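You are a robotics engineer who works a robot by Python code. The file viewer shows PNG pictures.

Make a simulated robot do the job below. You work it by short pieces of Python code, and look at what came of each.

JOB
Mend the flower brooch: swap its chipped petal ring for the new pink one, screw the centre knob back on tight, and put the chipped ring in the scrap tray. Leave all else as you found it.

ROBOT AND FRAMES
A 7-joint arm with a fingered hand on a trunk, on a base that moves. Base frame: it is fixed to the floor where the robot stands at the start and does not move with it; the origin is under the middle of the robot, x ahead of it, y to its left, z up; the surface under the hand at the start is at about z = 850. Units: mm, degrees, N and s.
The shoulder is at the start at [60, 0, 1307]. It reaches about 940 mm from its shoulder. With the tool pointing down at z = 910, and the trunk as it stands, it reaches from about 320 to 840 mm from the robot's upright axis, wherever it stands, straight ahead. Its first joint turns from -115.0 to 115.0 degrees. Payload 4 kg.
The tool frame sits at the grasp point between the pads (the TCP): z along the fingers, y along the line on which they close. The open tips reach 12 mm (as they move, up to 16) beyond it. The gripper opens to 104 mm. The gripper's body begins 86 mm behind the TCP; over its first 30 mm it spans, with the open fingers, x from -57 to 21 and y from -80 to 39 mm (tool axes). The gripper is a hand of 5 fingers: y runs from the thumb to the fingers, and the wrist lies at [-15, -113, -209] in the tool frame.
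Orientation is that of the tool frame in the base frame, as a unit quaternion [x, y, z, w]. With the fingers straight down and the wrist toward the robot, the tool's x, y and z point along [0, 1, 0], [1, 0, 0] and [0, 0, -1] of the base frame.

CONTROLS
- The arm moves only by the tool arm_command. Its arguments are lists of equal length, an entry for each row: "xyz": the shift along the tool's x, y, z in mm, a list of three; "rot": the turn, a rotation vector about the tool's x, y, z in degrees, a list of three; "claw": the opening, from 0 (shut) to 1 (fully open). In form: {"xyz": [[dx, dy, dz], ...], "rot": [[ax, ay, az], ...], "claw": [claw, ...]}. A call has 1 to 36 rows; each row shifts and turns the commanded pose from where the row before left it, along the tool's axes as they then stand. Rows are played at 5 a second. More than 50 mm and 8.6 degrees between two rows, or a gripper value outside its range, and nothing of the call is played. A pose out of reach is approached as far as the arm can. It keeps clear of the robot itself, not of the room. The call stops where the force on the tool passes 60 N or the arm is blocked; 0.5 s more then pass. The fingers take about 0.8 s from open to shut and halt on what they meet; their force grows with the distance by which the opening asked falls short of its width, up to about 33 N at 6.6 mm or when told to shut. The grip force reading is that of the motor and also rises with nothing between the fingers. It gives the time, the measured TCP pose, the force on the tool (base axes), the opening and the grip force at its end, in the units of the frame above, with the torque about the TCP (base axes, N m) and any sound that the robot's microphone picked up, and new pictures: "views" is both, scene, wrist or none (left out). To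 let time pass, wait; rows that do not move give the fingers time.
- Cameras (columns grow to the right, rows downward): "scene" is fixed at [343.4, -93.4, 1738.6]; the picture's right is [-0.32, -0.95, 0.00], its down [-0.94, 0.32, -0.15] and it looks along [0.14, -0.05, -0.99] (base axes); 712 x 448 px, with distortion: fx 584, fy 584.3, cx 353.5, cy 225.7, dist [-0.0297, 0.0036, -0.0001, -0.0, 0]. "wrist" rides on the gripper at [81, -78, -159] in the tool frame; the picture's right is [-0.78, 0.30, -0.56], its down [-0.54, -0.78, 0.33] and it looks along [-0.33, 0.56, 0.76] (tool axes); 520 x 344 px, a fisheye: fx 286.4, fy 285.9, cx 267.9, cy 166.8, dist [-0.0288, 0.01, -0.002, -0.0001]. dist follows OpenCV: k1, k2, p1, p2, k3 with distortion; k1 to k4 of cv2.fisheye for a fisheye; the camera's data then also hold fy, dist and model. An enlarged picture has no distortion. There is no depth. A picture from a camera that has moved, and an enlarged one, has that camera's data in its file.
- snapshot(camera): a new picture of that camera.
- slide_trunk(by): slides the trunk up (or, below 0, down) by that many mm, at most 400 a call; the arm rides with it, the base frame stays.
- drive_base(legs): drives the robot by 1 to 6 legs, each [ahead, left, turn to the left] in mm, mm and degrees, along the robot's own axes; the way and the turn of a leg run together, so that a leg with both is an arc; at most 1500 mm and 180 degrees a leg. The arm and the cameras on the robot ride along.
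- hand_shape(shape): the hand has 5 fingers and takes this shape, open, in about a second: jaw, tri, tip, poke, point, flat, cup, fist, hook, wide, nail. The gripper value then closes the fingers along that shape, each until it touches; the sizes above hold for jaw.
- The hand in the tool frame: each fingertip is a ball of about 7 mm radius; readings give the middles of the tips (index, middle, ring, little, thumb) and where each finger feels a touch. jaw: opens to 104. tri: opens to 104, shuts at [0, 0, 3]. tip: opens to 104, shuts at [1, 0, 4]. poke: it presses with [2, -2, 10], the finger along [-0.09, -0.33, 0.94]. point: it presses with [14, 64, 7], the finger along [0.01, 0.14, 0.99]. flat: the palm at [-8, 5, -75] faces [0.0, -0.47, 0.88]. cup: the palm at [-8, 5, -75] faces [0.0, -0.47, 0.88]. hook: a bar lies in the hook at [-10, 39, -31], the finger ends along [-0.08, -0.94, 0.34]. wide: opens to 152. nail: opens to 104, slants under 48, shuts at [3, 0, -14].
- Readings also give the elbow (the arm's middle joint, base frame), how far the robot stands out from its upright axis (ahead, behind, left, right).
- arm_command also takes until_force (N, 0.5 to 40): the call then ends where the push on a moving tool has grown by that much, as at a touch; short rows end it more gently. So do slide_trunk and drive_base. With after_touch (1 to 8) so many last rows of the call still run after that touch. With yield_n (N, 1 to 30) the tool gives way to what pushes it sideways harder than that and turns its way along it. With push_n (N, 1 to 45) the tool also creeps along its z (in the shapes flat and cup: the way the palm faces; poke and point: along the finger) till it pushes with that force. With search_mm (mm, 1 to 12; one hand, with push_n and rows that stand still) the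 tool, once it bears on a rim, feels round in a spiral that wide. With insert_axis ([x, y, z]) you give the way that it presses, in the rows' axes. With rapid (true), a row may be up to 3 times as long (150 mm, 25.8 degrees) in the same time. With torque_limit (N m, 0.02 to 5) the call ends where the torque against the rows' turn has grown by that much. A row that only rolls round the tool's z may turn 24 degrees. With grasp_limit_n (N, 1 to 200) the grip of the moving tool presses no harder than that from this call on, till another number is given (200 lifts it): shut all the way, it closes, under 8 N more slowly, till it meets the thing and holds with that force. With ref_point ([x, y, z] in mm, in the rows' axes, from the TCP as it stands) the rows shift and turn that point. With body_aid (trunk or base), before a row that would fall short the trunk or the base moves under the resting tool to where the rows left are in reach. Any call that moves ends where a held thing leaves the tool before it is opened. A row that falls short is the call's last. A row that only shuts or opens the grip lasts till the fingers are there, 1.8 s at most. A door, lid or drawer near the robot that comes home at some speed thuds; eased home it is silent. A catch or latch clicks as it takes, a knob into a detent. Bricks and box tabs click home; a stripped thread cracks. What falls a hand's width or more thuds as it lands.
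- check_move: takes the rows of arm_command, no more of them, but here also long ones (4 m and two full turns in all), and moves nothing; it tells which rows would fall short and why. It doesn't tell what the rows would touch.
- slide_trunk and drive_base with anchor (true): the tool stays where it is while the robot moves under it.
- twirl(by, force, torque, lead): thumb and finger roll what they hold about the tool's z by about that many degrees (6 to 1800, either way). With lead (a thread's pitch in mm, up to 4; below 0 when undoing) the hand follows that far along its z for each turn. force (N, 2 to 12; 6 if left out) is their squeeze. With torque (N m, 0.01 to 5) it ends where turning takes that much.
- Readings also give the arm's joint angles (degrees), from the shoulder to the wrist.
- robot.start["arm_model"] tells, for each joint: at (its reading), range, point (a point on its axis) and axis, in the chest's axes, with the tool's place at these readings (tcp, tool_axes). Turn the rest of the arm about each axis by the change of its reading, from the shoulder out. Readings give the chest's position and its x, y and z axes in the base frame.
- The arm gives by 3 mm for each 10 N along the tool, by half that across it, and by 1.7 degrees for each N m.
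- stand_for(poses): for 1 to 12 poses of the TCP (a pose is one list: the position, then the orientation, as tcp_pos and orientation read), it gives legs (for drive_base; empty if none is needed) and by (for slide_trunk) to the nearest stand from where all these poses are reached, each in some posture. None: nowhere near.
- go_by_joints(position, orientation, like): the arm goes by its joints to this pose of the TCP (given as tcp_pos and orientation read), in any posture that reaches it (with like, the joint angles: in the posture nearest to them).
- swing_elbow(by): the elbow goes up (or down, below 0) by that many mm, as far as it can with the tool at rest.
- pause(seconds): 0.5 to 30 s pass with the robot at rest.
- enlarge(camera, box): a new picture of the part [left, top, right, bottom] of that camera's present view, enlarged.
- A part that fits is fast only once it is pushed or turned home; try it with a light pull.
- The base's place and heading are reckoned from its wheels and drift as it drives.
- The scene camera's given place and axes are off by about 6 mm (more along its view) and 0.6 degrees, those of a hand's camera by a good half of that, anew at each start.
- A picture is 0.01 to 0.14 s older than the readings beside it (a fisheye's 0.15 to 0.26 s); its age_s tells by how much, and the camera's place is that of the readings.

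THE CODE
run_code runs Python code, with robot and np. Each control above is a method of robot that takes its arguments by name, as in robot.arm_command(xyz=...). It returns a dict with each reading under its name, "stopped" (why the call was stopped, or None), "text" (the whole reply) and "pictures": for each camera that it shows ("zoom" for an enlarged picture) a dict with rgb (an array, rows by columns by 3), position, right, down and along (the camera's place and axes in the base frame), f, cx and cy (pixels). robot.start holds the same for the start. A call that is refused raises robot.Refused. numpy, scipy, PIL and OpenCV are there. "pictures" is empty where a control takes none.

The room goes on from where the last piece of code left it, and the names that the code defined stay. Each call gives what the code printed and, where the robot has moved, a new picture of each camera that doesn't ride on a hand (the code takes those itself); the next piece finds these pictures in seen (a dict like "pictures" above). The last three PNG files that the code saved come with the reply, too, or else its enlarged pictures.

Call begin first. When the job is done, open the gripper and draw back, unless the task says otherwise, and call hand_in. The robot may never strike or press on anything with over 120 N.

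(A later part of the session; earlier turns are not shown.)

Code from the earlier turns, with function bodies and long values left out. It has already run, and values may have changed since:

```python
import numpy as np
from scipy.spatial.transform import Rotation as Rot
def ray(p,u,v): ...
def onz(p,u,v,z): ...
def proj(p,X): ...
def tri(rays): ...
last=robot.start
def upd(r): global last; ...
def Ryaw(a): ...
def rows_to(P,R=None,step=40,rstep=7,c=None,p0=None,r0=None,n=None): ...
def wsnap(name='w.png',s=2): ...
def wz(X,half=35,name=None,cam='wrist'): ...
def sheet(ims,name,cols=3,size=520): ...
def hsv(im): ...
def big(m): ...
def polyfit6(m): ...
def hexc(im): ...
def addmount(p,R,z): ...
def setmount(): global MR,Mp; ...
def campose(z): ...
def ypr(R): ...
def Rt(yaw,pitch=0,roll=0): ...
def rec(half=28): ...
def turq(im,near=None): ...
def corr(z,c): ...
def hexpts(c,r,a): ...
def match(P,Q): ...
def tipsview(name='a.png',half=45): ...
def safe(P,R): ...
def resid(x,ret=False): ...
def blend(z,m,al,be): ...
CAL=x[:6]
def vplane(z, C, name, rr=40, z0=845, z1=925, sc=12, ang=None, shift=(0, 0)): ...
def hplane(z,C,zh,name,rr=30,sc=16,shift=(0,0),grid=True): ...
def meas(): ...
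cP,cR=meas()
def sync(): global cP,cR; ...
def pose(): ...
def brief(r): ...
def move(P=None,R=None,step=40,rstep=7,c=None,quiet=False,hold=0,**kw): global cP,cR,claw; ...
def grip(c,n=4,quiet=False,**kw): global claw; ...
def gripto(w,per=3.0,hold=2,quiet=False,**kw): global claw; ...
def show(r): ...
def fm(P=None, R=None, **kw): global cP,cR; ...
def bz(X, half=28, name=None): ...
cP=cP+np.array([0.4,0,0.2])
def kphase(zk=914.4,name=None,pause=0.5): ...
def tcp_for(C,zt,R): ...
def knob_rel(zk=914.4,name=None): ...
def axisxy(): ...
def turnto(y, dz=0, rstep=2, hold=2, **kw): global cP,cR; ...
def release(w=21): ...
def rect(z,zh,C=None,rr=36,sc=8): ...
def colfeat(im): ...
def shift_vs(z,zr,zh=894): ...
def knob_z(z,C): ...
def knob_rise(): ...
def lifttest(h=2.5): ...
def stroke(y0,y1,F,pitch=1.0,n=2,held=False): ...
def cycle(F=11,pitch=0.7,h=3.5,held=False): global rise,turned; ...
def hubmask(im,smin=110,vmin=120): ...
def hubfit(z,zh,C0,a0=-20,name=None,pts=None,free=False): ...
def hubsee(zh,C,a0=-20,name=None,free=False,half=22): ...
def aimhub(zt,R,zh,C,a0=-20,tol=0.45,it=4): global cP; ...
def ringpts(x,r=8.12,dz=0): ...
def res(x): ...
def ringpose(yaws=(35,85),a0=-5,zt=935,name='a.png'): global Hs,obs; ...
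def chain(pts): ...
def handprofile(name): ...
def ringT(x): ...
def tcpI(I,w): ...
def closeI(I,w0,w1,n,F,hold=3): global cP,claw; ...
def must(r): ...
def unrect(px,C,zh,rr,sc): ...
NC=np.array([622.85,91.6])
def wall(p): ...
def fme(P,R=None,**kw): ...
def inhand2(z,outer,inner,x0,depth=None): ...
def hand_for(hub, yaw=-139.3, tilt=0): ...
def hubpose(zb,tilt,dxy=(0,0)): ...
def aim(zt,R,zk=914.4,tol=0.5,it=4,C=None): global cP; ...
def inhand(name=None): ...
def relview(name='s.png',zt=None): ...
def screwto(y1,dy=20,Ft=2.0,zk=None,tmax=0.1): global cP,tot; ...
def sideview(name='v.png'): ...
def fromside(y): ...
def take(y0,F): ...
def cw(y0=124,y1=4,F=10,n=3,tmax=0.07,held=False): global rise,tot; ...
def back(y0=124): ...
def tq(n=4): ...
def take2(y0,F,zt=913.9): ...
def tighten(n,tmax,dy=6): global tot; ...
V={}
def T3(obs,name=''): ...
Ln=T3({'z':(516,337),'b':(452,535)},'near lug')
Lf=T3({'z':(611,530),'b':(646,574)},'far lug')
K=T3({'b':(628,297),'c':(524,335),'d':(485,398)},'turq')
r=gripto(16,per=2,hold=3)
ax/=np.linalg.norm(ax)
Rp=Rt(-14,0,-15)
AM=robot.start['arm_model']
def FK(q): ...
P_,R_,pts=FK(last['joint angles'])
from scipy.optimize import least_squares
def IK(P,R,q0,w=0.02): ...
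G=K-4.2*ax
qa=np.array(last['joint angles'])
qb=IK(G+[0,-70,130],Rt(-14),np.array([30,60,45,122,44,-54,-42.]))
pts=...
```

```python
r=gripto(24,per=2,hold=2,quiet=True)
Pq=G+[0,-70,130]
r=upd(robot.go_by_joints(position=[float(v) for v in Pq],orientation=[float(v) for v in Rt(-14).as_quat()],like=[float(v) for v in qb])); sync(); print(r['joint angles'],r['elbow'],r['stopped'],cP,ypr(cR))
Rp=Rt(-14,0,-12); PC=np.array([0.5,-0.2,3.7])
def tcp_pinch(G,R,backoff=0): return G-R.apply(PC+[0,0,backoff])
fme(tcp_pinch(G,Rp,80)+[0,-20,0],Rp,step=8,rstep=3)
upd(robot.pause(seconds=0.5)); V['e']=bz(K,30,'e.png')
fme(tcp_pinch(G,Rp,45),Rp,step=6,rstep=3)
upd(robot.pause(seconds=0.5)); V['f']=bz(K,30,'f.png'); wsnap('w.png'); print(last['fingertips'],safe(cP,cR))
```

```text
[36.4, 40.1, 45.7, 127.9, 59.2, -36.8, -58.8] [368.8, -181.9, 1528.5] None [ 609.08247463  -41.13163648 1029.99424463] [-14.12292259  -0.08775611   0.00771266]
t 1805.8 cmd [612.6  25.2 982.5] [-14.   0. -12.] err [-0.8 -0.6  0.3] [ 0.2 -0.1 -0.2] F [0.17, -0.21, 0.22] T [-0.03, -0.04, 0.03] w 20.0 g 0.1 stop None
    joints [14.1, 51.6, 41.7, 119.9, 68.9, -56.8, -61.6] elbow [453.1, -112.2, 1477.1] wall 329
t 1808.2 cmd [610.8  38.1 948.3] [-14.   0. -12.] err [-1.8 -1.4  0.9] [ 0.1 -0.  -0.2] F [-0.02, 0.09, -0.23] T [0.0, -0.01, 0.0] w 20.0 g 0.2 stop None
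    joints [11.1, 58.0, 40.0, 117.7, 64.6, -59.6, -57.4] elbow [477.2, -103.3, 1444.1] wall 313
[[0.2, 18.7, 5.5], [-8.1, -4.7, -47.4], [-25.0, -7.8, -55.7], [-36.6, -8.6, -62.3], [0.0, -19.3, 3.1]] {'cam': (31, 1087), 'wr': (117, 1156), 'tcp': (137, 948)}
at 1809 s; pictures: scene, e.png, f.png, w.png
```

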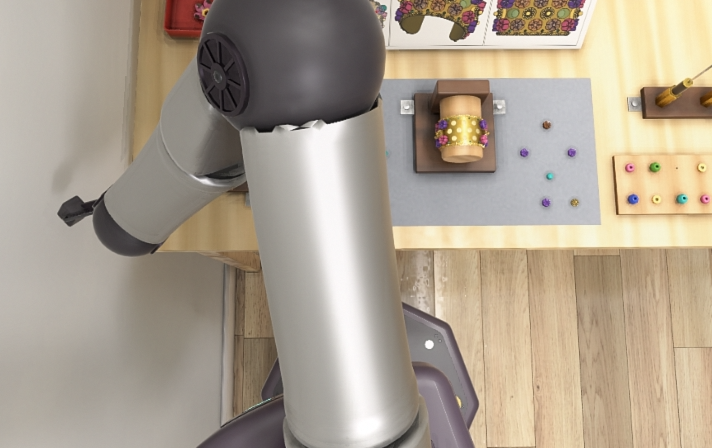

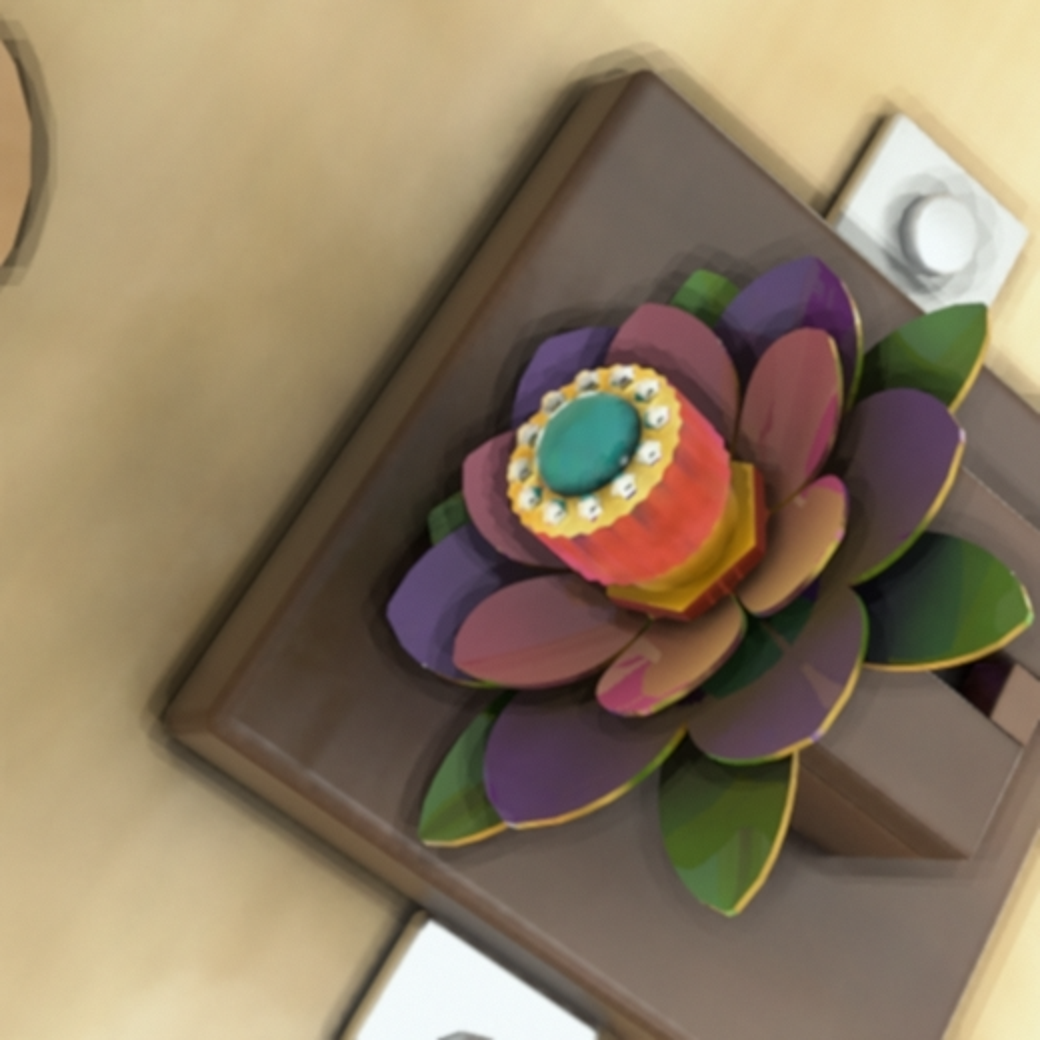

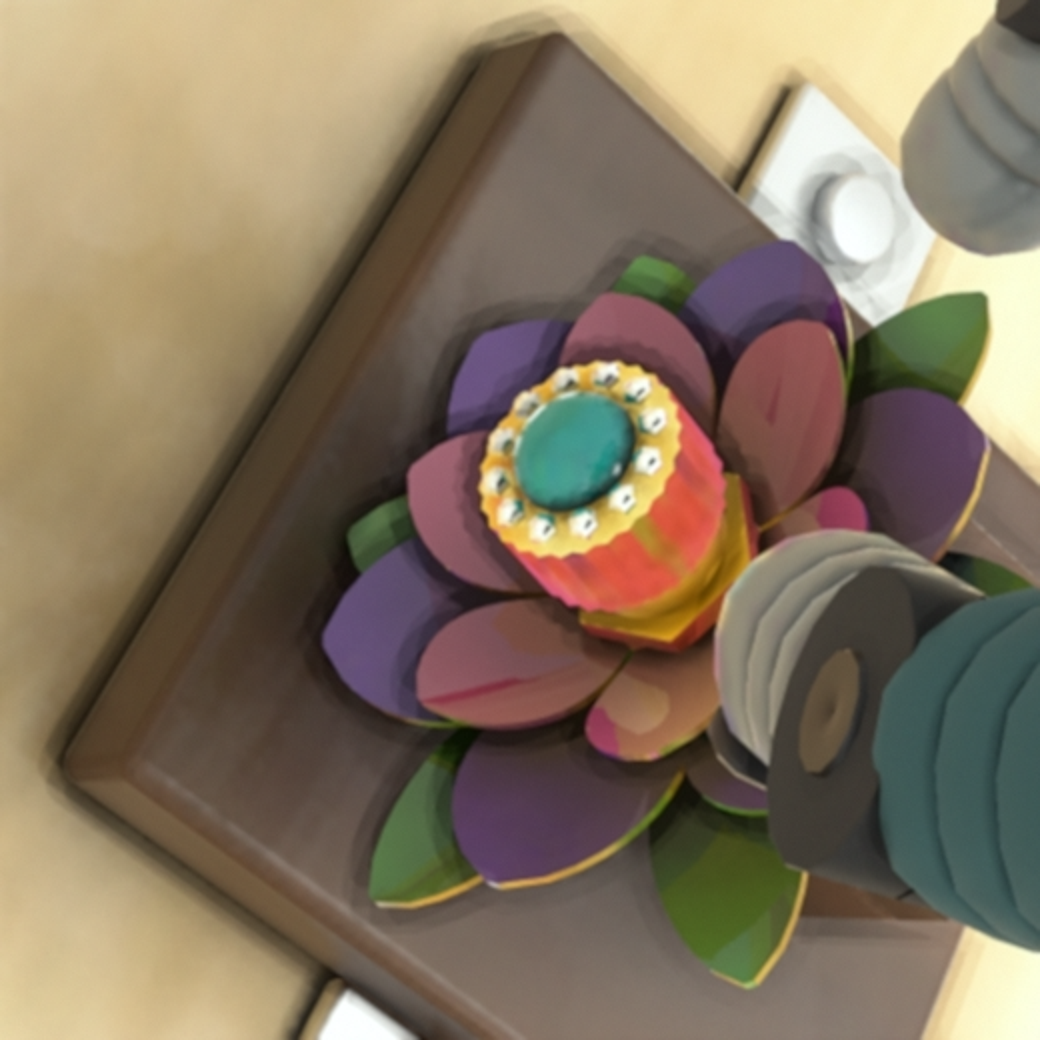

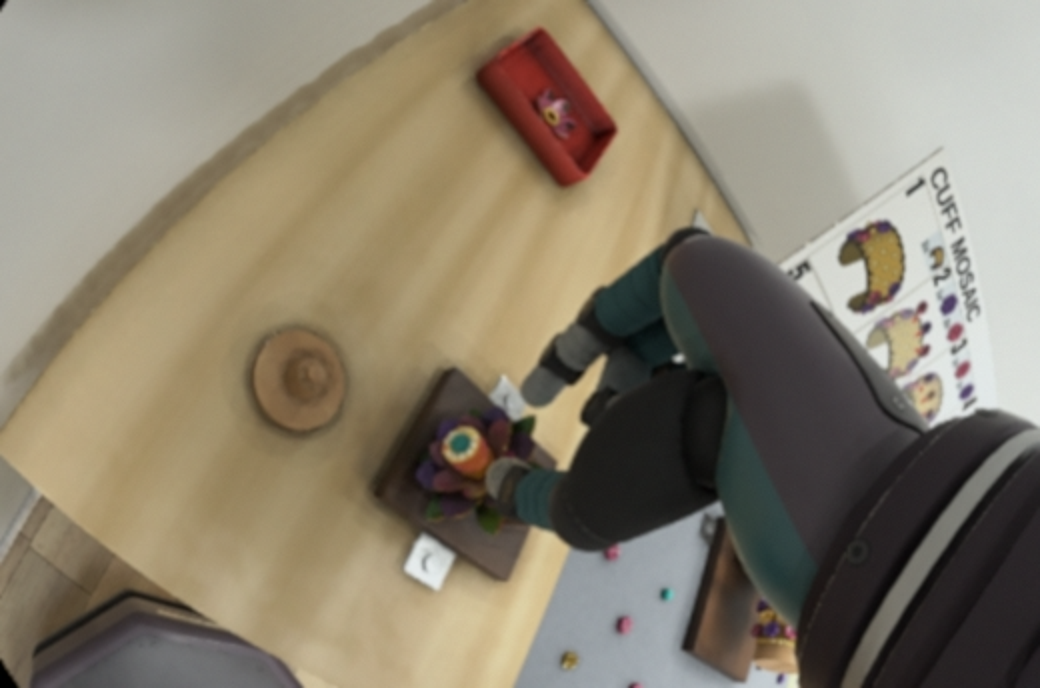

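```python
def kray(z):
    c,m=turq(z['rgb'],np.array([280,230])); return ray(corr(z,CAL),*c)
rs={k:kray(V[k]) for k in 'cdef'}
rs['b']=ray(corr(V['b'],CAL),628/2-.25,297/2-.25)
for k,(o,d) in rs.items(): print(k,(o+d*((K-o)@d)-K).round(2))
print(tri(list(rs.values())))
print(tri([rs['e'],rs['f']]))
def Know(name=None):
    upd(robot.pause(seconds=0.5)); z=bz(K,30,name); o,d=kray(z); X=o+d*((K-o)@d)
    print('  K seen',X.round(2),'d',(X-K).round(2),'tool',cR.inv().apply(X-cP).round(2)); return X,z
X,z=Know()
cP-=(X-K)*0.7
r=must(move(tcp_pinch(G,Rp,25),Rp,step=4,hold=2)); X,z=Know(); cP-=(X-K)*0.7
r=must(move(tcp_pinch(G,Rp,15),Rp,step=3,hold=2)); X,z=Know('z.png')
print('want tool',Rp.inv().apply(K-tcp_pinch(G,Rp,15)).round(2),last['fingertips'],last.get('touch'))
```

```text
c [-0.43  0.18 -0.2 ]
d [ 0.03 -0.02  0.01]
e [ 1.43  1.26 -0.37]
f [ 0.95  0.63 -0.2 ]
b [ 0.14 -0.03  0.05]
(array([610.0686483 ,  32.7398793 , 900.35153618]), [0.7484332089063438, 0.803391548332169, 1.0655732104939801, 0.47585262767231296, 0.2449014323949792])
(array([609.58499505,  35.82663704, 904.90767653]), [0.31193341481268283, 0.31193341481269515])
  K seen [610.35  33.27 901.63] d [ 1.1   0.58 -0.11] tool [ 5.54  1.06 46.73]
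t 1811.1 cmd [609.8  34.1 928.7] [-14.   0. -12.] err [-0.3  0.1 -0.3] [ 0.2 -0.   0.2] F [0.26, 0.2, -0.01] T [0.0, -0.04, 0.03] w 20.0 g 0.0 stop None
  K seen [609.74  33.05 901.61] d [ 0.49  0.35 -0.13] tool [ 4.65  0.18 26.69]
t 1812.9 cmd [609.3  32.  918.9] [-14.   0. -12.] err [0.4 1.7 0.3] [0.1 0.  0.3] F [0.59, -0.31, 0.36] T [-0.03, 0.02, -0.02] w 20.0 g 0.0 stop None
  K seen [609.03  33.01 901.4 ] d [-0.23  0.32 -0.34] tool [ 4.49 -0.5  16.94]
want tool [ 4.17 -0.21 16.66] [[0.2, 18.7, 5.5], [-8.1, -4.7, -47.4], [-25.0, -7.8, -55.7], [-36.6, -8.6, -62.3], [0.0, -19.3, 3.1]] None
at 1813 s; pictures: scene, z.png
```

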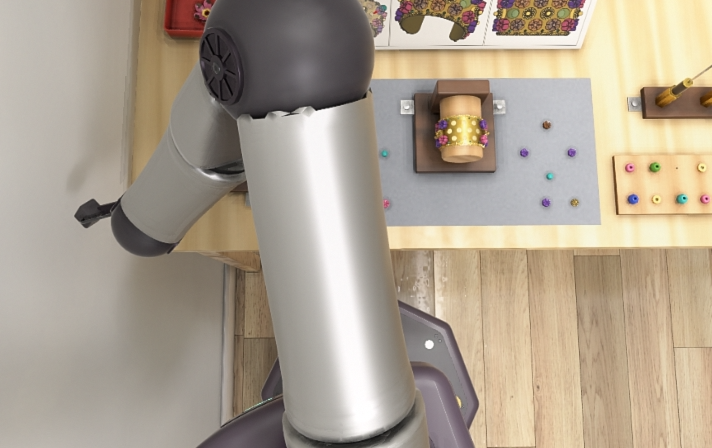

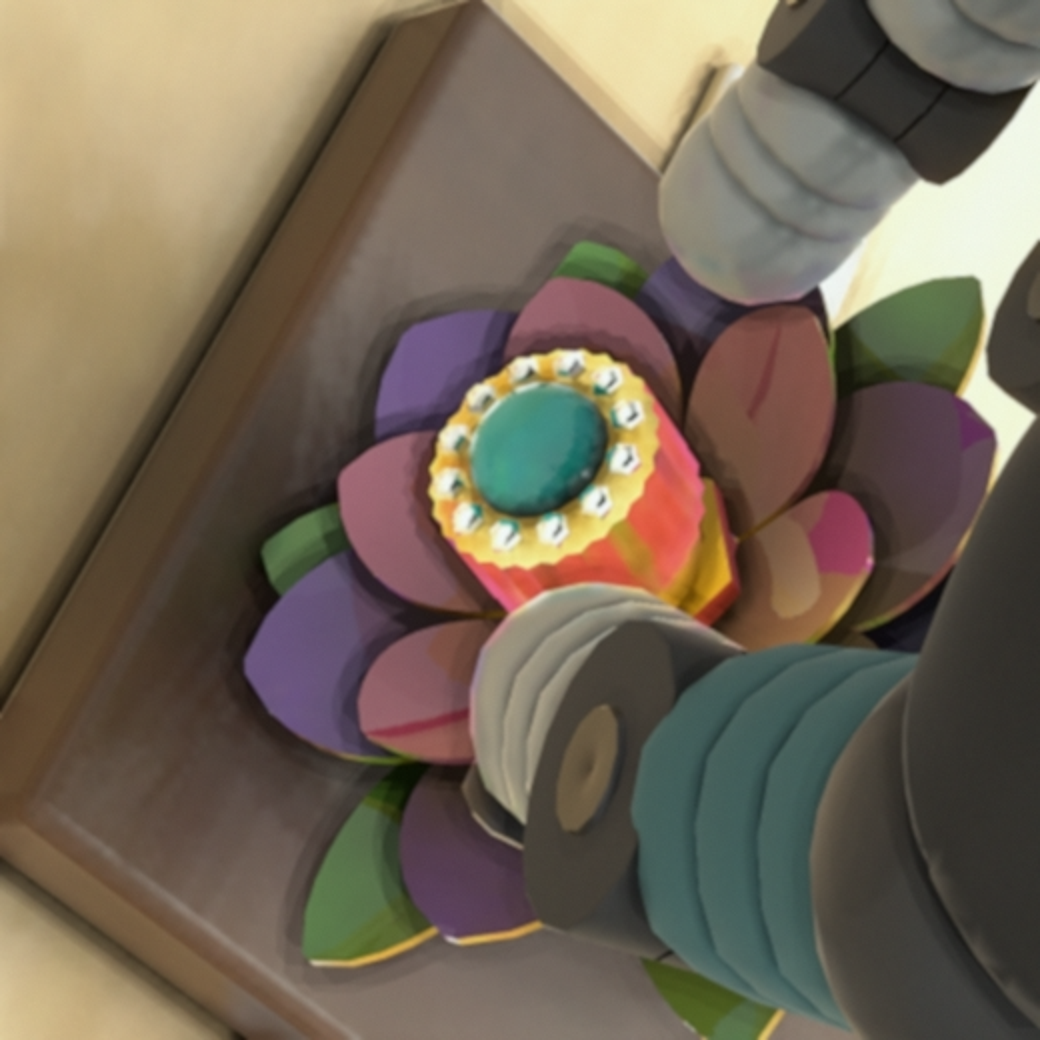

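```python
PC=np.array([0.2,-0.3,4.0]); G=K-4.6*ax
for b in (10,6,3,0,-0.6):
    r=must(move(tcp_pinch(G,Rp,b),Rp,step=1.5,hold=2,quiet=True)); X,z=Know('z.png'); print(b,last['mean force'],last.get('touch'))
    if last.get('touch') or np.linalg.norm(X-K)>2: break
    if b>2: cP-=(X-K)*0.4
print('want tool',Rp.inv().apply(K-tcp_pinch(G,Rp,b)).round(2),last['fingertips'])
```

```text
K seen [608.82  32.57 901.69] d [-0.44 -0.12 -0.05] tool [ 4.01 -0.7  11.86]
10 [-0.01, -0.09, 0.23] None
  K seen [608.94  33.01 901.36] d [-0.32  0.31 -0.38] tool [ 4.52 -0.69  8.09]
6 [-0.15, 0.1, -0.15] None
  K seen [609.2   32.83 901.6 ] d [-0.06  0.13 -0.14] tool [ 4.37 -0.39  4.88]
3 [-0.03, -0.29, -0.23] None
  K seen [609.69  32.83 901.77] d [0.43 0.14 0.03] tool [4.45 0.08 1.69]
0 [-0.17, 0.07, -0.29] None
  K seen [609.13  32.82 901.58] d [-0.13  0.13 -0.16] tool [ 4.35 -0.46  1.31]
-0.6 [0.19, -0.24, 0.21] None
want tool [ 4.22 -0.31  1.17] [[0.2, 18.7, 5.5], [-8.1, -4.7, -47.4], [-25.0, -7.8, -55.7], [-36.6, -8.6, -62.3], [0.0, -19.3, 3.1]]
at 1821 s; pictures: scene, z.png
```

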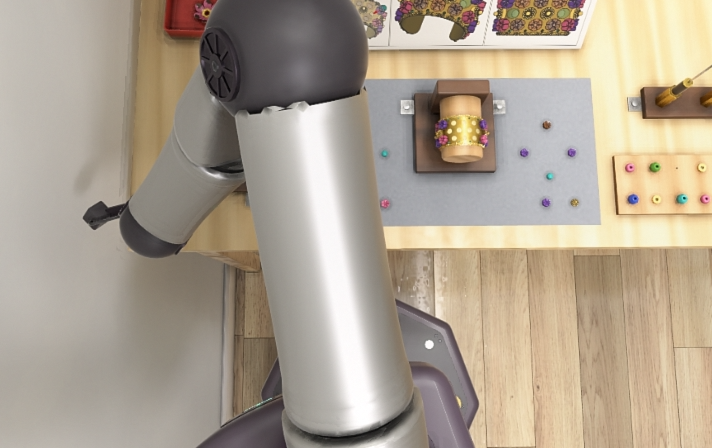

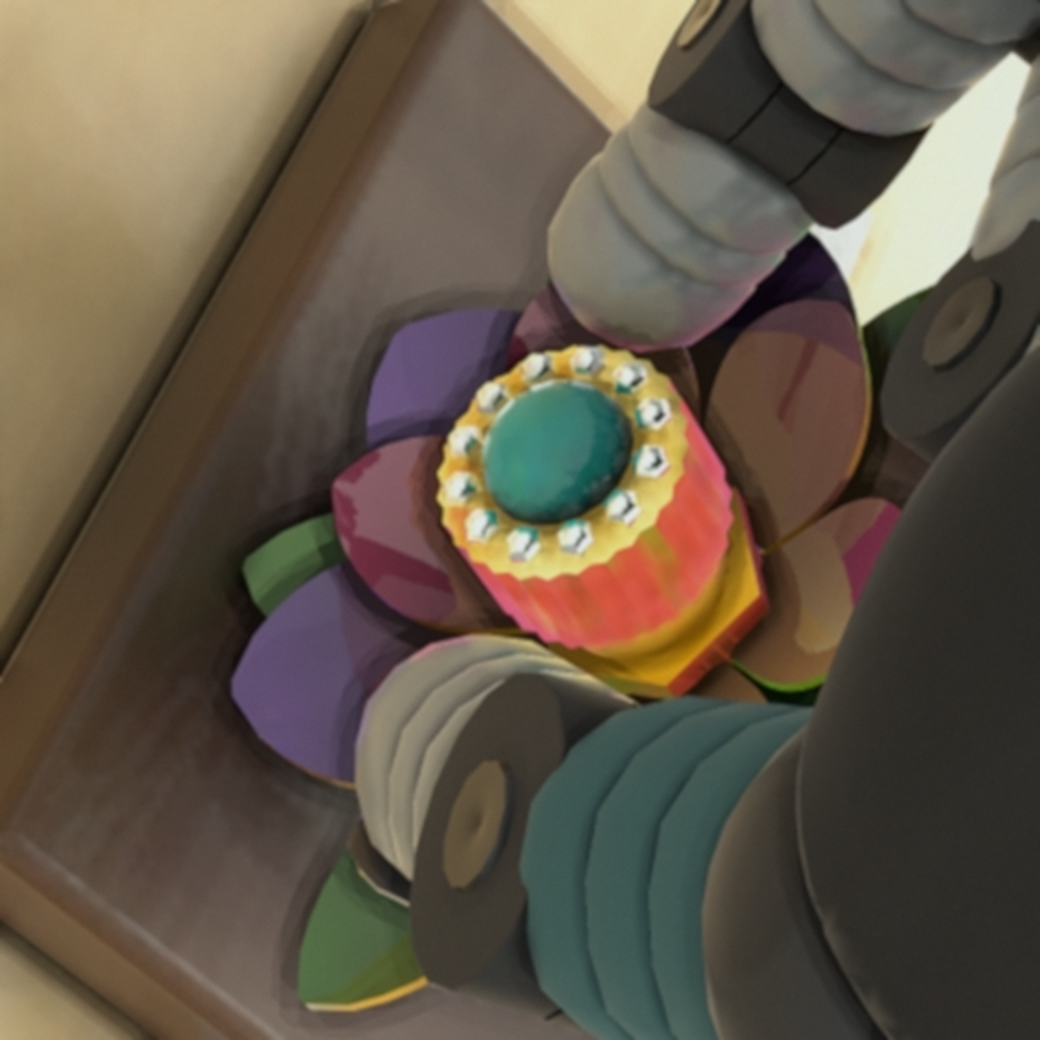

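```python
r=gripto(12,per=1.0,hold=2,grasp_limit_n=4); X,z=Know()
r=gripto(4,per=1.5,hold=3); X,z=Know('z.png')
ts=[]
for i in range(4):
    r=upd(robot.pause(seconds=0.5)); t=r.get('touch'); 
    if t and t[0] and t[4]: ts.append(t[0]+t[4])
print(np.mean(ts,0).round(1) if ts else None); show(r)
```

```text
t 1824.6 c 12.0 w 14.8 g 3.7 I [1.9, 14.6, 4.1] T [0.6, -13.7, 2.6] F [0.02, 0.21, 0.45] T [-0.01, 0.0, 0.0] {'touch': [[0.0, 7.4, 3.1], None, None, None, [0.1, -9.0, 3.9]]} None
  K seen [609.13  32.85 901.56] d [-0.13  0.15 -0.18] tool [ 4.38 -0.47  1.32]
t 1827.0 c 4.0 w 15.1 g 4.3 I [1.9, 14.6, 4.1] T [0.6, -15.1, 3.4] F [0.23, -0.16, 0.55] T [0.03, 0.04, 0.02] {'touch': [[0.2, 7.8, 2.5], None, None, None, [0.2, -9.1, 4.2]]} None
  K seen [609.14  32.85 901.56] d [-0.12  0.16 -0.18] tool [ 4.38 -0.46  1.32]
[ 0.7  8.1  2.6  0.6 -9.3  4.4]
t 1829.6 c 4.0 w 12.6 g 4.0 I [-0.8, 13.0, 3.9] T [0.4, -13.5, 3.1] F [-0.15, 0.29, 0.71] T [-0.01, -0.01, 0.0] {'touch': [[-0.3, 8.3, 2.7], None, None, None, [0.2, -9.9, 5.2]]} None
at 1830 s; pictures: scene, z.png
```

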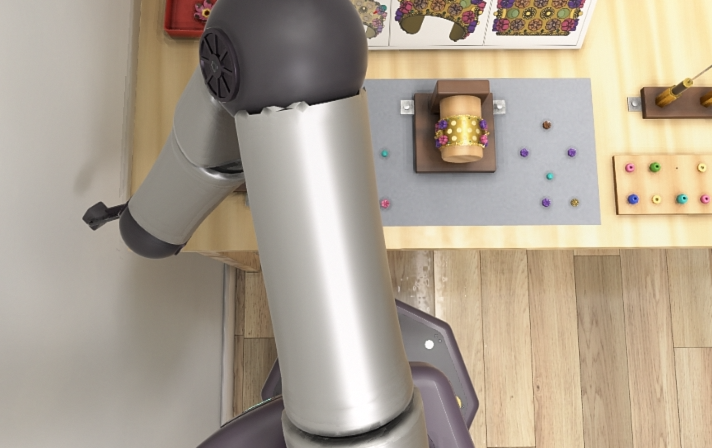

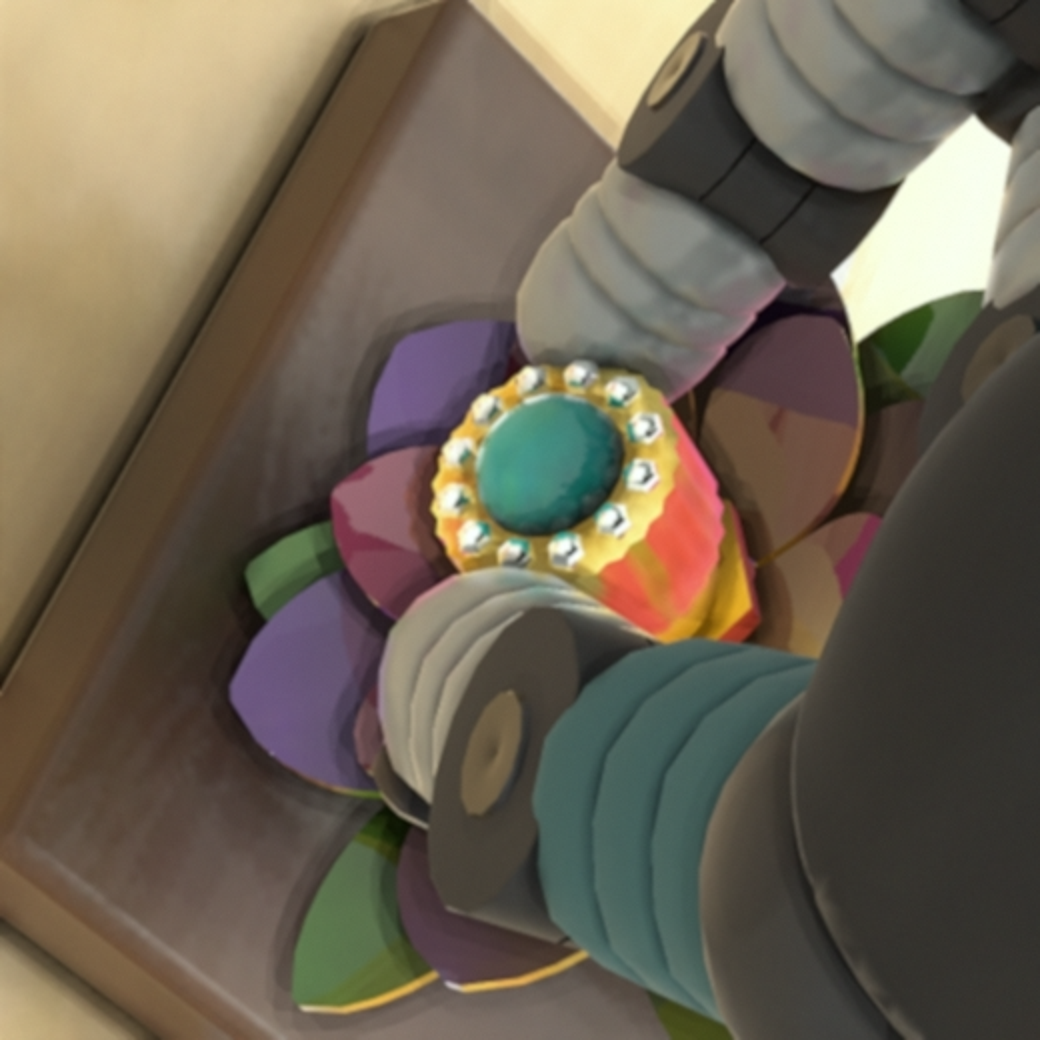

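```python
def hv(half=42,name=None):
    upd(robot.pause(seconds=0.5))
    return bz(cP+cR.apply([0,0,10]),half,name)
ims=[]
for d in ([0,0,3],[0.3,1,4],[0.3,1,5],[0,0,6]):
    r=must(move(cP+d,Rp,step=1.5,hold=2,quiet=True)); z=hv(); ims.append(z['rgb']); print(cP.round(1),last['mean force'],last['width'],last['grip_force'],last.get('touch'))
    if not last.get('touch'): break
sheet(ims,'s.png',cols=2)
```

```text
[608.6  28.8 906.8] [-0.35, 0.13, -0.64] 12.5 3.9 [[0.0, 7.4, 3.9], None, None, None, [0.9, -8.2, 4.3]]
[608.9  29.8 910.8] [0.54, -0.07, -0.57] 12.4 4.2 [[1.6, 7.7, 3.2], None, None, None, [1.5, -7.3, 4.6]]
Traceback (most recent call last):
  File "code132", line 6, in <module>
    r=must(move(cP+d,Rp,step=1.5,hold=2,quiet=True)); z=hv(); ims.append(z['rgb']); print(cP.round(1),last['mean force'],last['width'],last['grip_force'],last.get('touch'))
  File "code77", line 3, in must
    if r['stopped']: raise Exception(r['stopped'])
                     ^^^^^^^^^^^^^^^^^^^^^^^^^^^^^
Exception: stopped in row 5: the held thing left the tool; the commanded pose is now the measured one
at 1834 s; pictures: scene, 2834_zoom.png, 2838_zoom.png
```

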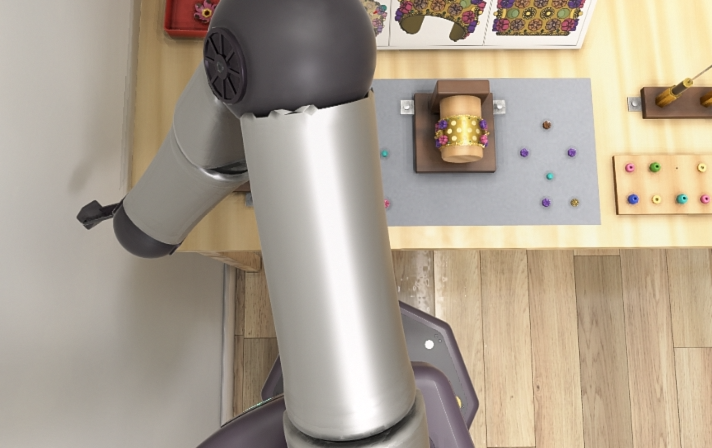

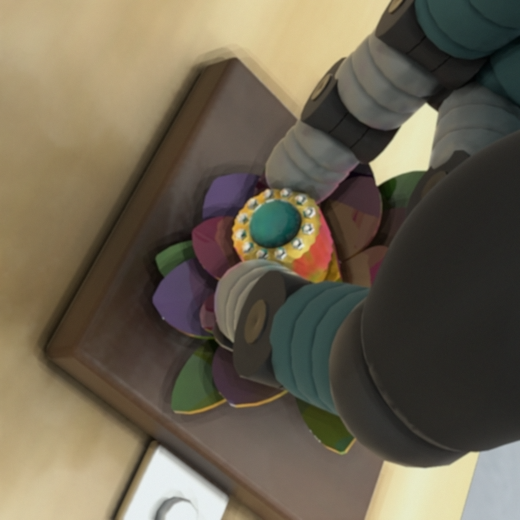

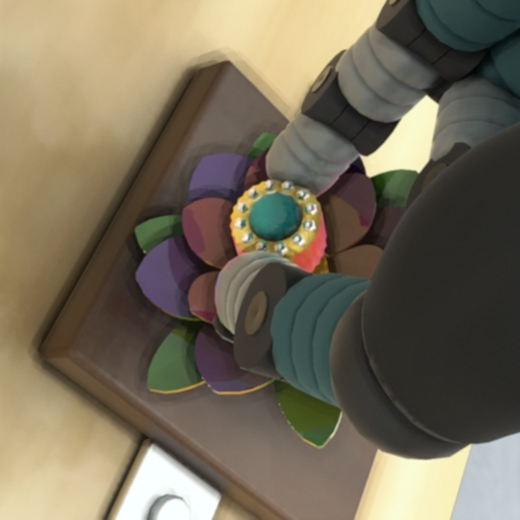

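```python
show(last); r=upd(robot.pause(seconds=0.5)); show(r); print(cP)
z=bz([607,20,885],50,'z.png'); wsnap('w.png')
```

```text
t 1834.0 c 4.0 w 8.8 g 4.0 I [1.7, 6.0, 1.4] T [-0.2, -7.9, 1.0] F [-0.2, -0.5, 0.2] T [0.03, 0.01, -0.01] {'stopped in row 5': 'the held thing left the tool; the commanded pose is now the measured one'} stopped in row 5: the held thing left the tool; the commanded pose is now the measured one
t 1834.5 c 4.0 w 4.6 g 0.1 I [1.7, 6.8, 2.3] T [0.6, -6.9, 1.9] F [0.42, -0.24, -0.12] T [0.01, -0.01, 0.0] {} None
[608.45359984  32.25584277 917.3209817 ]
at 1835 s; pictures: scene, z.png, w.png
```

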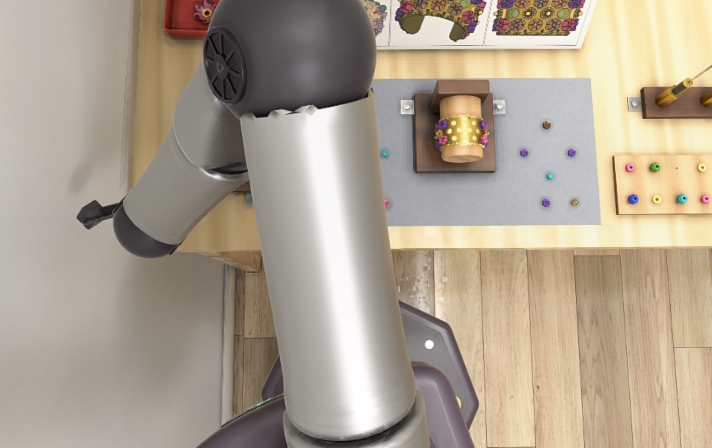

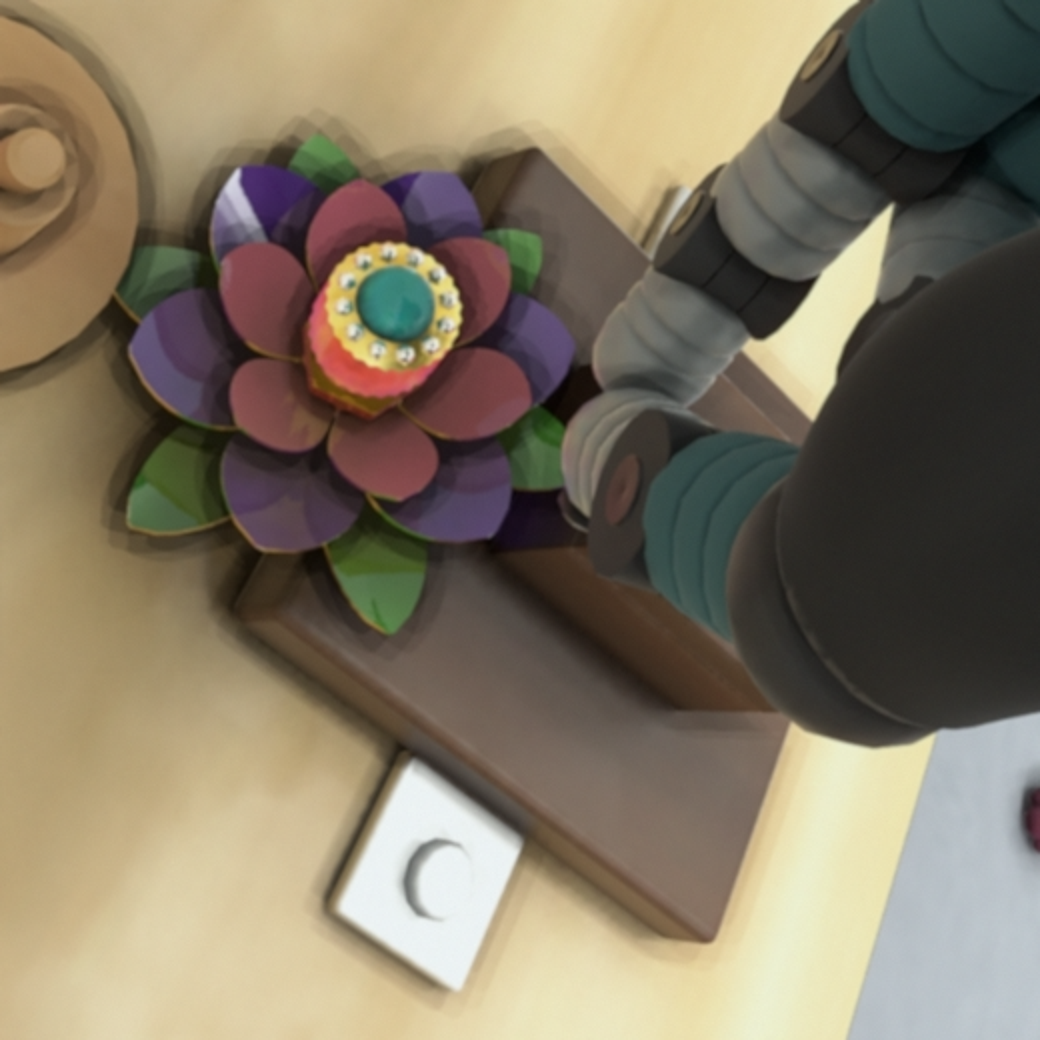

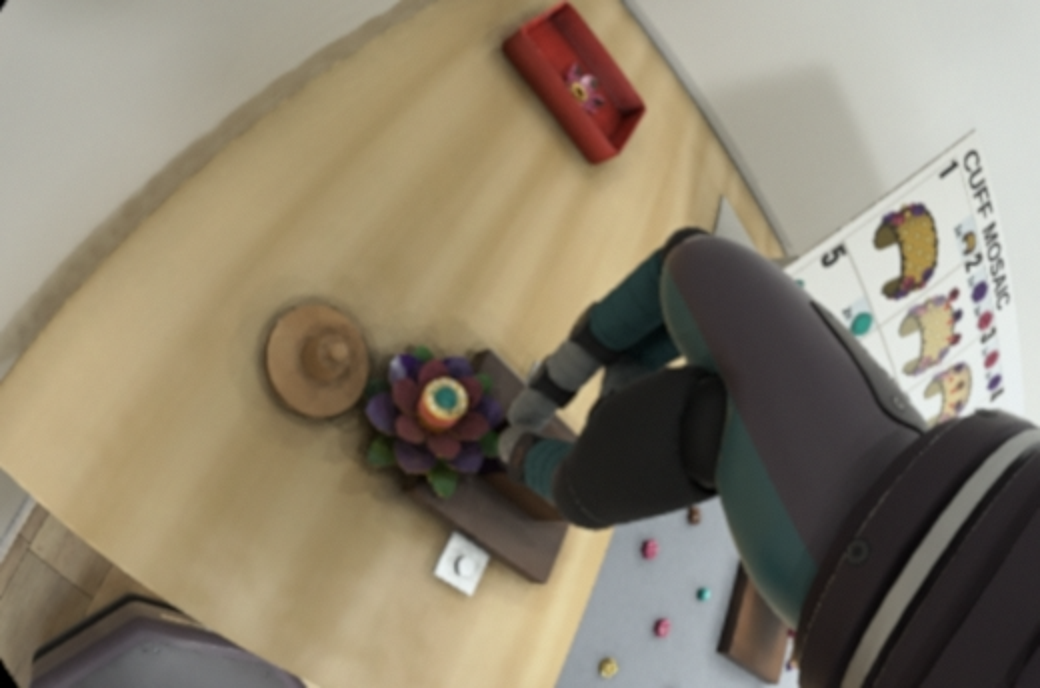

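```python
Q=np.array([618,42,875.])
fme(cP+[0,0,25],Rp,step=5,quiet=True)
fme([620,30,960],Rt(-14),step=6,rstep=3,quiet=True); upd(robot.pause(seconds=0.5)); V['g']=bz(Q,40,'g.png')
fme([620,35,960],Rt(40),step=8,rstep=5,quiet=True); upd(robot.pause(seconds=0.5)); V['h']=bz(Q,40,'h.png')
fme([620,40,960],Rt(100),step=8,rstep=5,quiet=True); upd(robot.pause(seconds=0.5)); V['i']=bz(Q,40,'i.png')
```

```text
joints [11.4, 58.8, 39.0, 117.9, 62.7, -58.8, -56.1] elbow [480.3, -106.9, 1438.9] wall 315
    joints [21.1, 55.7, 41.7, 121.7, 53.2, -49.4, -48.9] elbow [457.9, -152.6, 1458.3] wall 366
    joints [34.7, 55.8, 40.2, 117.1, 15.7, -9.0, -72.1] elbow [426.3, -211.4, 1457.5] wall 431
    joints [34.4, 65.2, 44.7, 94.7, -6.9, 41.1, -101.5] elbow [452.4, -228.5, 1407.2] wall 439
at 1845 s; pictures: scene, g.png, h.png, i.png
```

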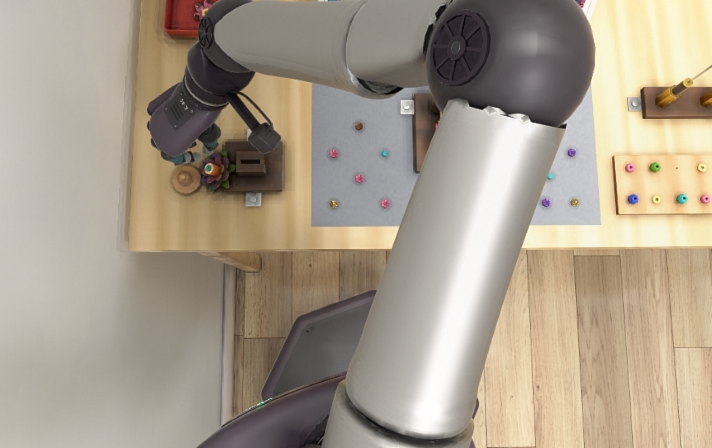

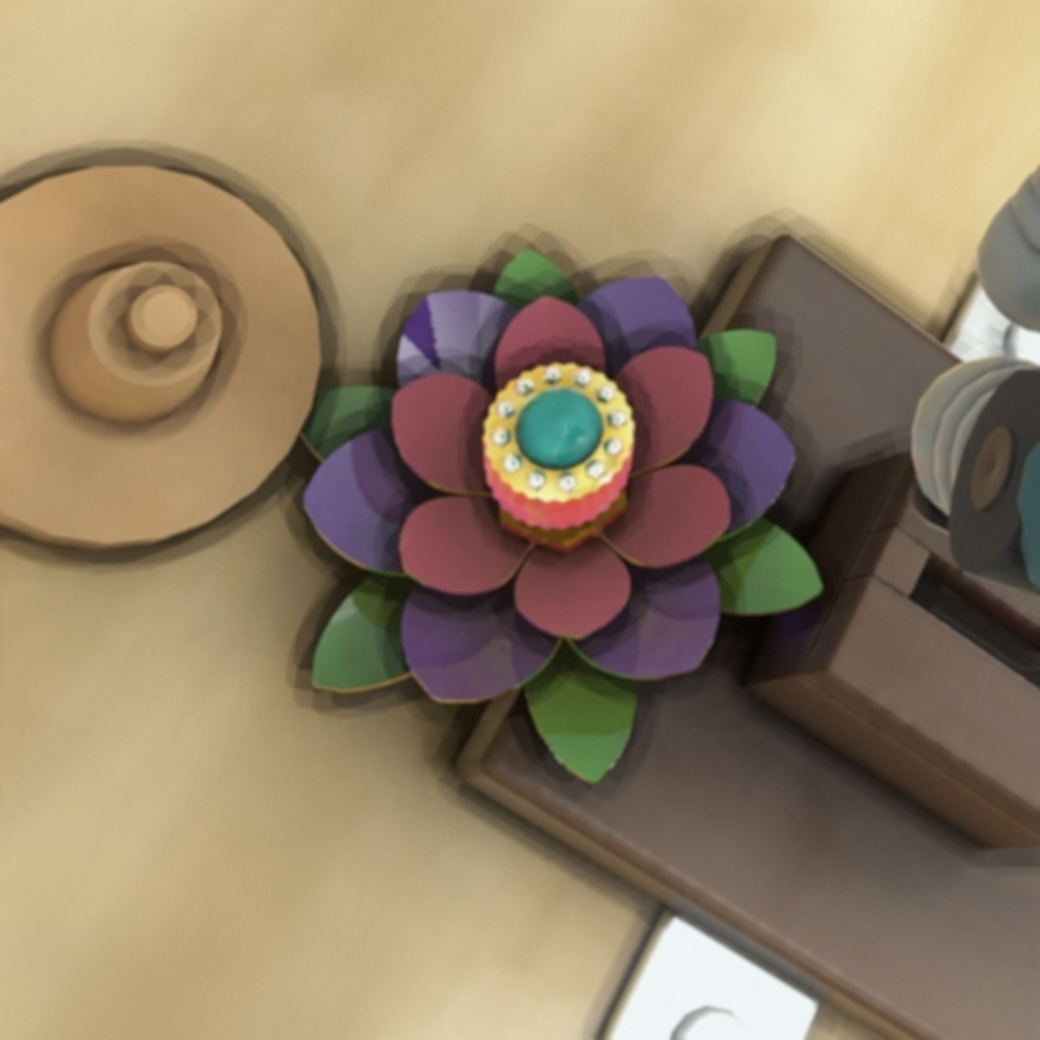

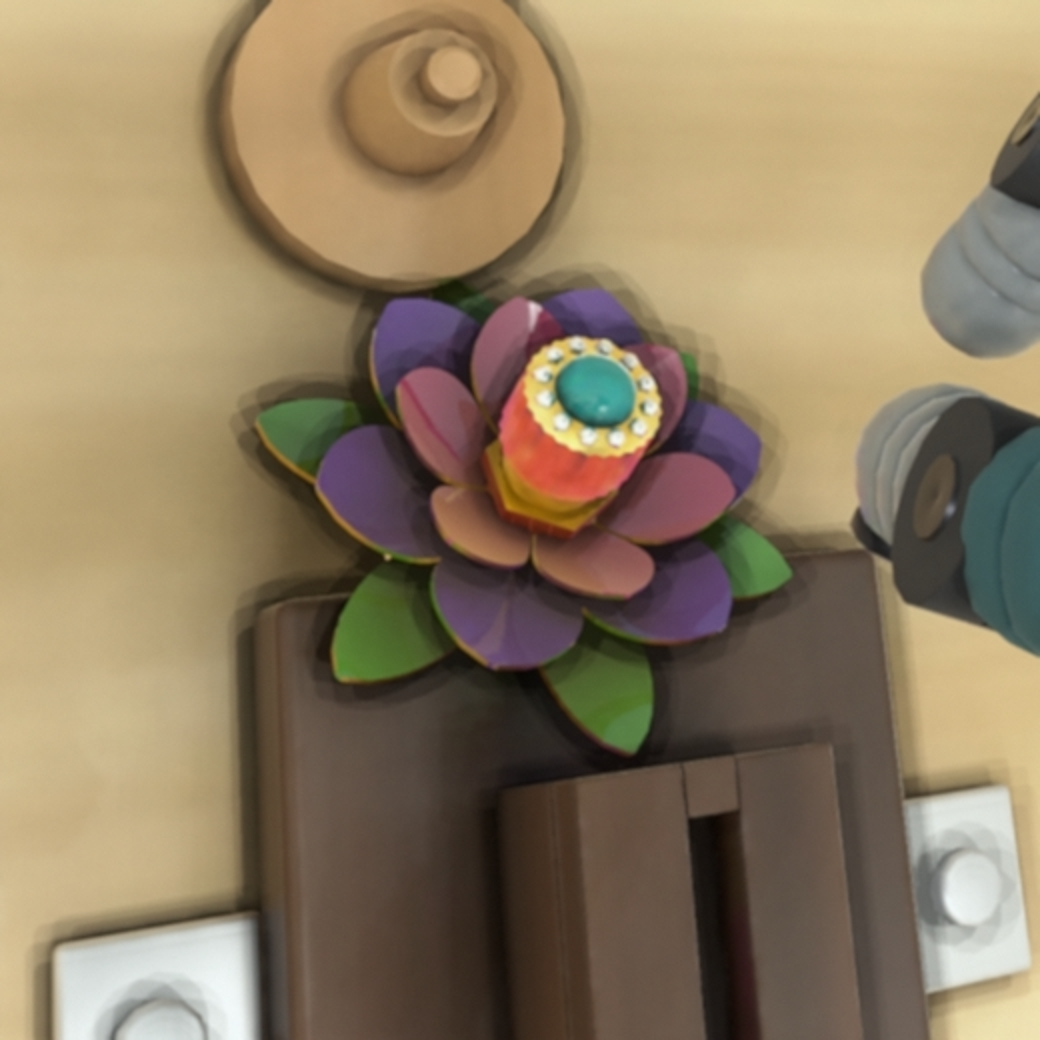

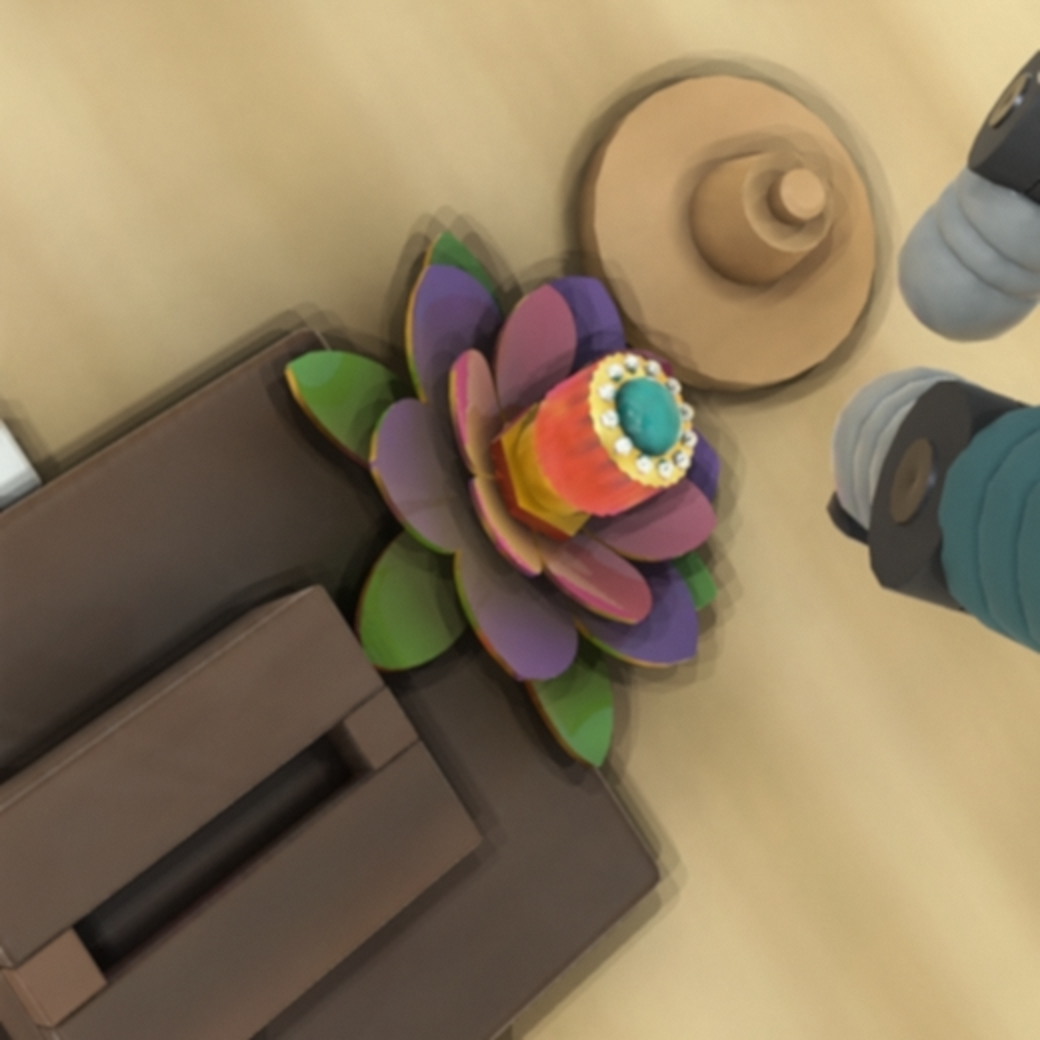

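```python
def P2(k,X): return (np.array(proj(corr(V[k],CAL),X))+0.25)*2
obs={'g':{0:(773,332),1:(527,250),3:(313,683),4:(595,782),5:(821,588)},
     'h':{3:(255,420),4:(338,680),5:(633,754),0:(792,573)},
     'i':{3:(445,232),4:(288,368),0:(597,766)}}
kk={k:(turq(V[k]['rgb'],np.array([300,210]))[0]+0.25)*2 for k in 'ghi'}
def leafpts(RL,HL): 
    a=np.radians(-30+60*np.arange(6)); return np.c_[RL*np.cos(a),RL*np.sin(a),np.full(6,-HL)]
def f(x):
    Rb=Rot.from_rotvec(x[3:6]); L=Rb.apply(leafpts(x[6],x[7]))+x[:3]; e=[]
    for j,k in enumerate('ghi'):
        o=x[8+3*j:11+3*j]
        e+=list((P2(k,x[:3]+o)-kk[k])/2)
        for i,uv in obs[k].items(): e+=list((P2(k,L[i]+o)-uv)/3)
        e+=list(o/0.8)
    return np.array(e)
s=least_squares(f,np.r_[618,48,882,0,0,-0.3,32,22,np.zeros(9)]); x=s.x
K2=x[:3]; RB=Rot.from_rotvec(x[3:6]); ax2=RB.apply([0,0,1])
print(x.round(2),np.sqrt(np.mean(s.fun**2)))
print('axis',ax2.round(3),'tilt',np.degrees(np.arccos(ax2[2])),'az',np.degrees(np.arctan2(ax2[1],ax2[0])),'ypr',RB.as_euler('ZYX',degrees=True))
print((RB.apply(leafpts(x[6],x[7]))+K2).round(1))
T3({'g':(163,317),'h':(453,73),'i':(800,193)},'peg top'); print(NC)
```

```text
[619.42  48.55 884.29  -0.41   0.09  -0.22  34.    22.82   0.66  -0.03  -0.02  -0.06  -0.01   0.19  -0.59   0.04  -0.17] 0.3451483447114333
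axis [0.128 0.388 0.913] tilt 24.140638187933337 az 71.69675368905007 ypr [-13.07275188   2.33961098 -24.03375836]
[[641.9  17.8 869.2]
 [648.4  48.2 855.4]
 [623.   70.1 849.6]
 [591.1  61.5 857.8]
 [584.6  31.2 871.6]
 [610.    9.3 877.3]]
peg top [623.4  91.3 873. ] [0.73 0.09 0.81]
[622.85  91.6 ]
at 1845 s; pictures: none, as the robot has not moved
```

```python
r=upd(robot.hand_shape(shape='tri')); claw=1.0
r=gripto(30,per=6,hold=2,grasp_limit_n=4,quiet=True); r=gripto(17.5,per=1.2,hold=2)
Rg=RB*Rt(60)
print(ypr(Rg).round(1),Rg.as_matrix().T.round(2))
OFF=np.array([-0.2,1.3,0.])
def tcp_k(Kc,R,h): return Kc-R.apply(OFF+[0,0,h])
print(safe(tcp_k(K2,Rg,40),Rg),safe(tcp_k(K2,Rg,0),Rg))
fme([620,40,955],Rt(50),step=8,rstep=5,quiet=True)
fme(tcp_k(K2,Rg,45),Rg,step=6,rstep=3)
fme(tcp_k(K2,Rg,25),Rg,step=4,rstep=3)
K=K2.copy(); X,z=Know('z.png'); wsnap('w.png')
```

```text
t 1853.8 c 17.5 w 16.0 g 0.0 I [8.7, 16.4, 4.2] T [0.4, -16.6, 3.0] F [0.12, 0.0, -0.04] T [-0.03, 0.0, 0.04] {} None
[ 45.4  21.9 -10.4] [[-0.75  0.64 -0.17]
 [ 0.65  0.66 -0.37]
 [-0.13 -0.39 -0.91]]
{'cam': (78, 1082), 'wr': (123, 1157), 'tcp': (109, 921)} {'cam': (94, 1045), 'wr': (139, 1120), 'tcp': (125, 885)}
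    joints [35.9, 58.2, 40.9, 113.8, 9.9, -1.2, -76.4] elbow [428.8, -221.8, 1445.3] wall 440
t 1858.6 cmd [624.2  65.3 925.8] [ 45.4  21.9 -10.4] err [ 0.6  0.6 -0.1] [-0.3  0.1  0.2] F [0.36, -0.11, -0.35] T [-0.02, 0.01, 0.0] w 16.0 g 0.0 stop None
    joints [-18.4, 50.7, -3.8, 105.0, 24.7, 7.4, -57.8] elbow [443.1, 35.2, 1481.5] wall 192
t 1860.3 cmd [621.6  57.5 907.6] [ 45.4  21.9 -10.4] err [-0.1  0.3 -0.4] [ 0.1  0.  -0.3] F [0.06, 0.15, -0.57] T [0.0, 0.04, 0.02] w 16.0 g 0.1 stop None
    joints [-15.9, 53.2, -1.7, 105.2, 23.8, 4.1, -59.1] elbow [457.2, 27.0, 1468.2] wall 195
  K seen [618.35  47.61 884.13] d [-1.07 -0.94 -0.16] tool [-0.01 -0.04 25.58]
at 1861 s; pictures: scene, z.png, w.png
```

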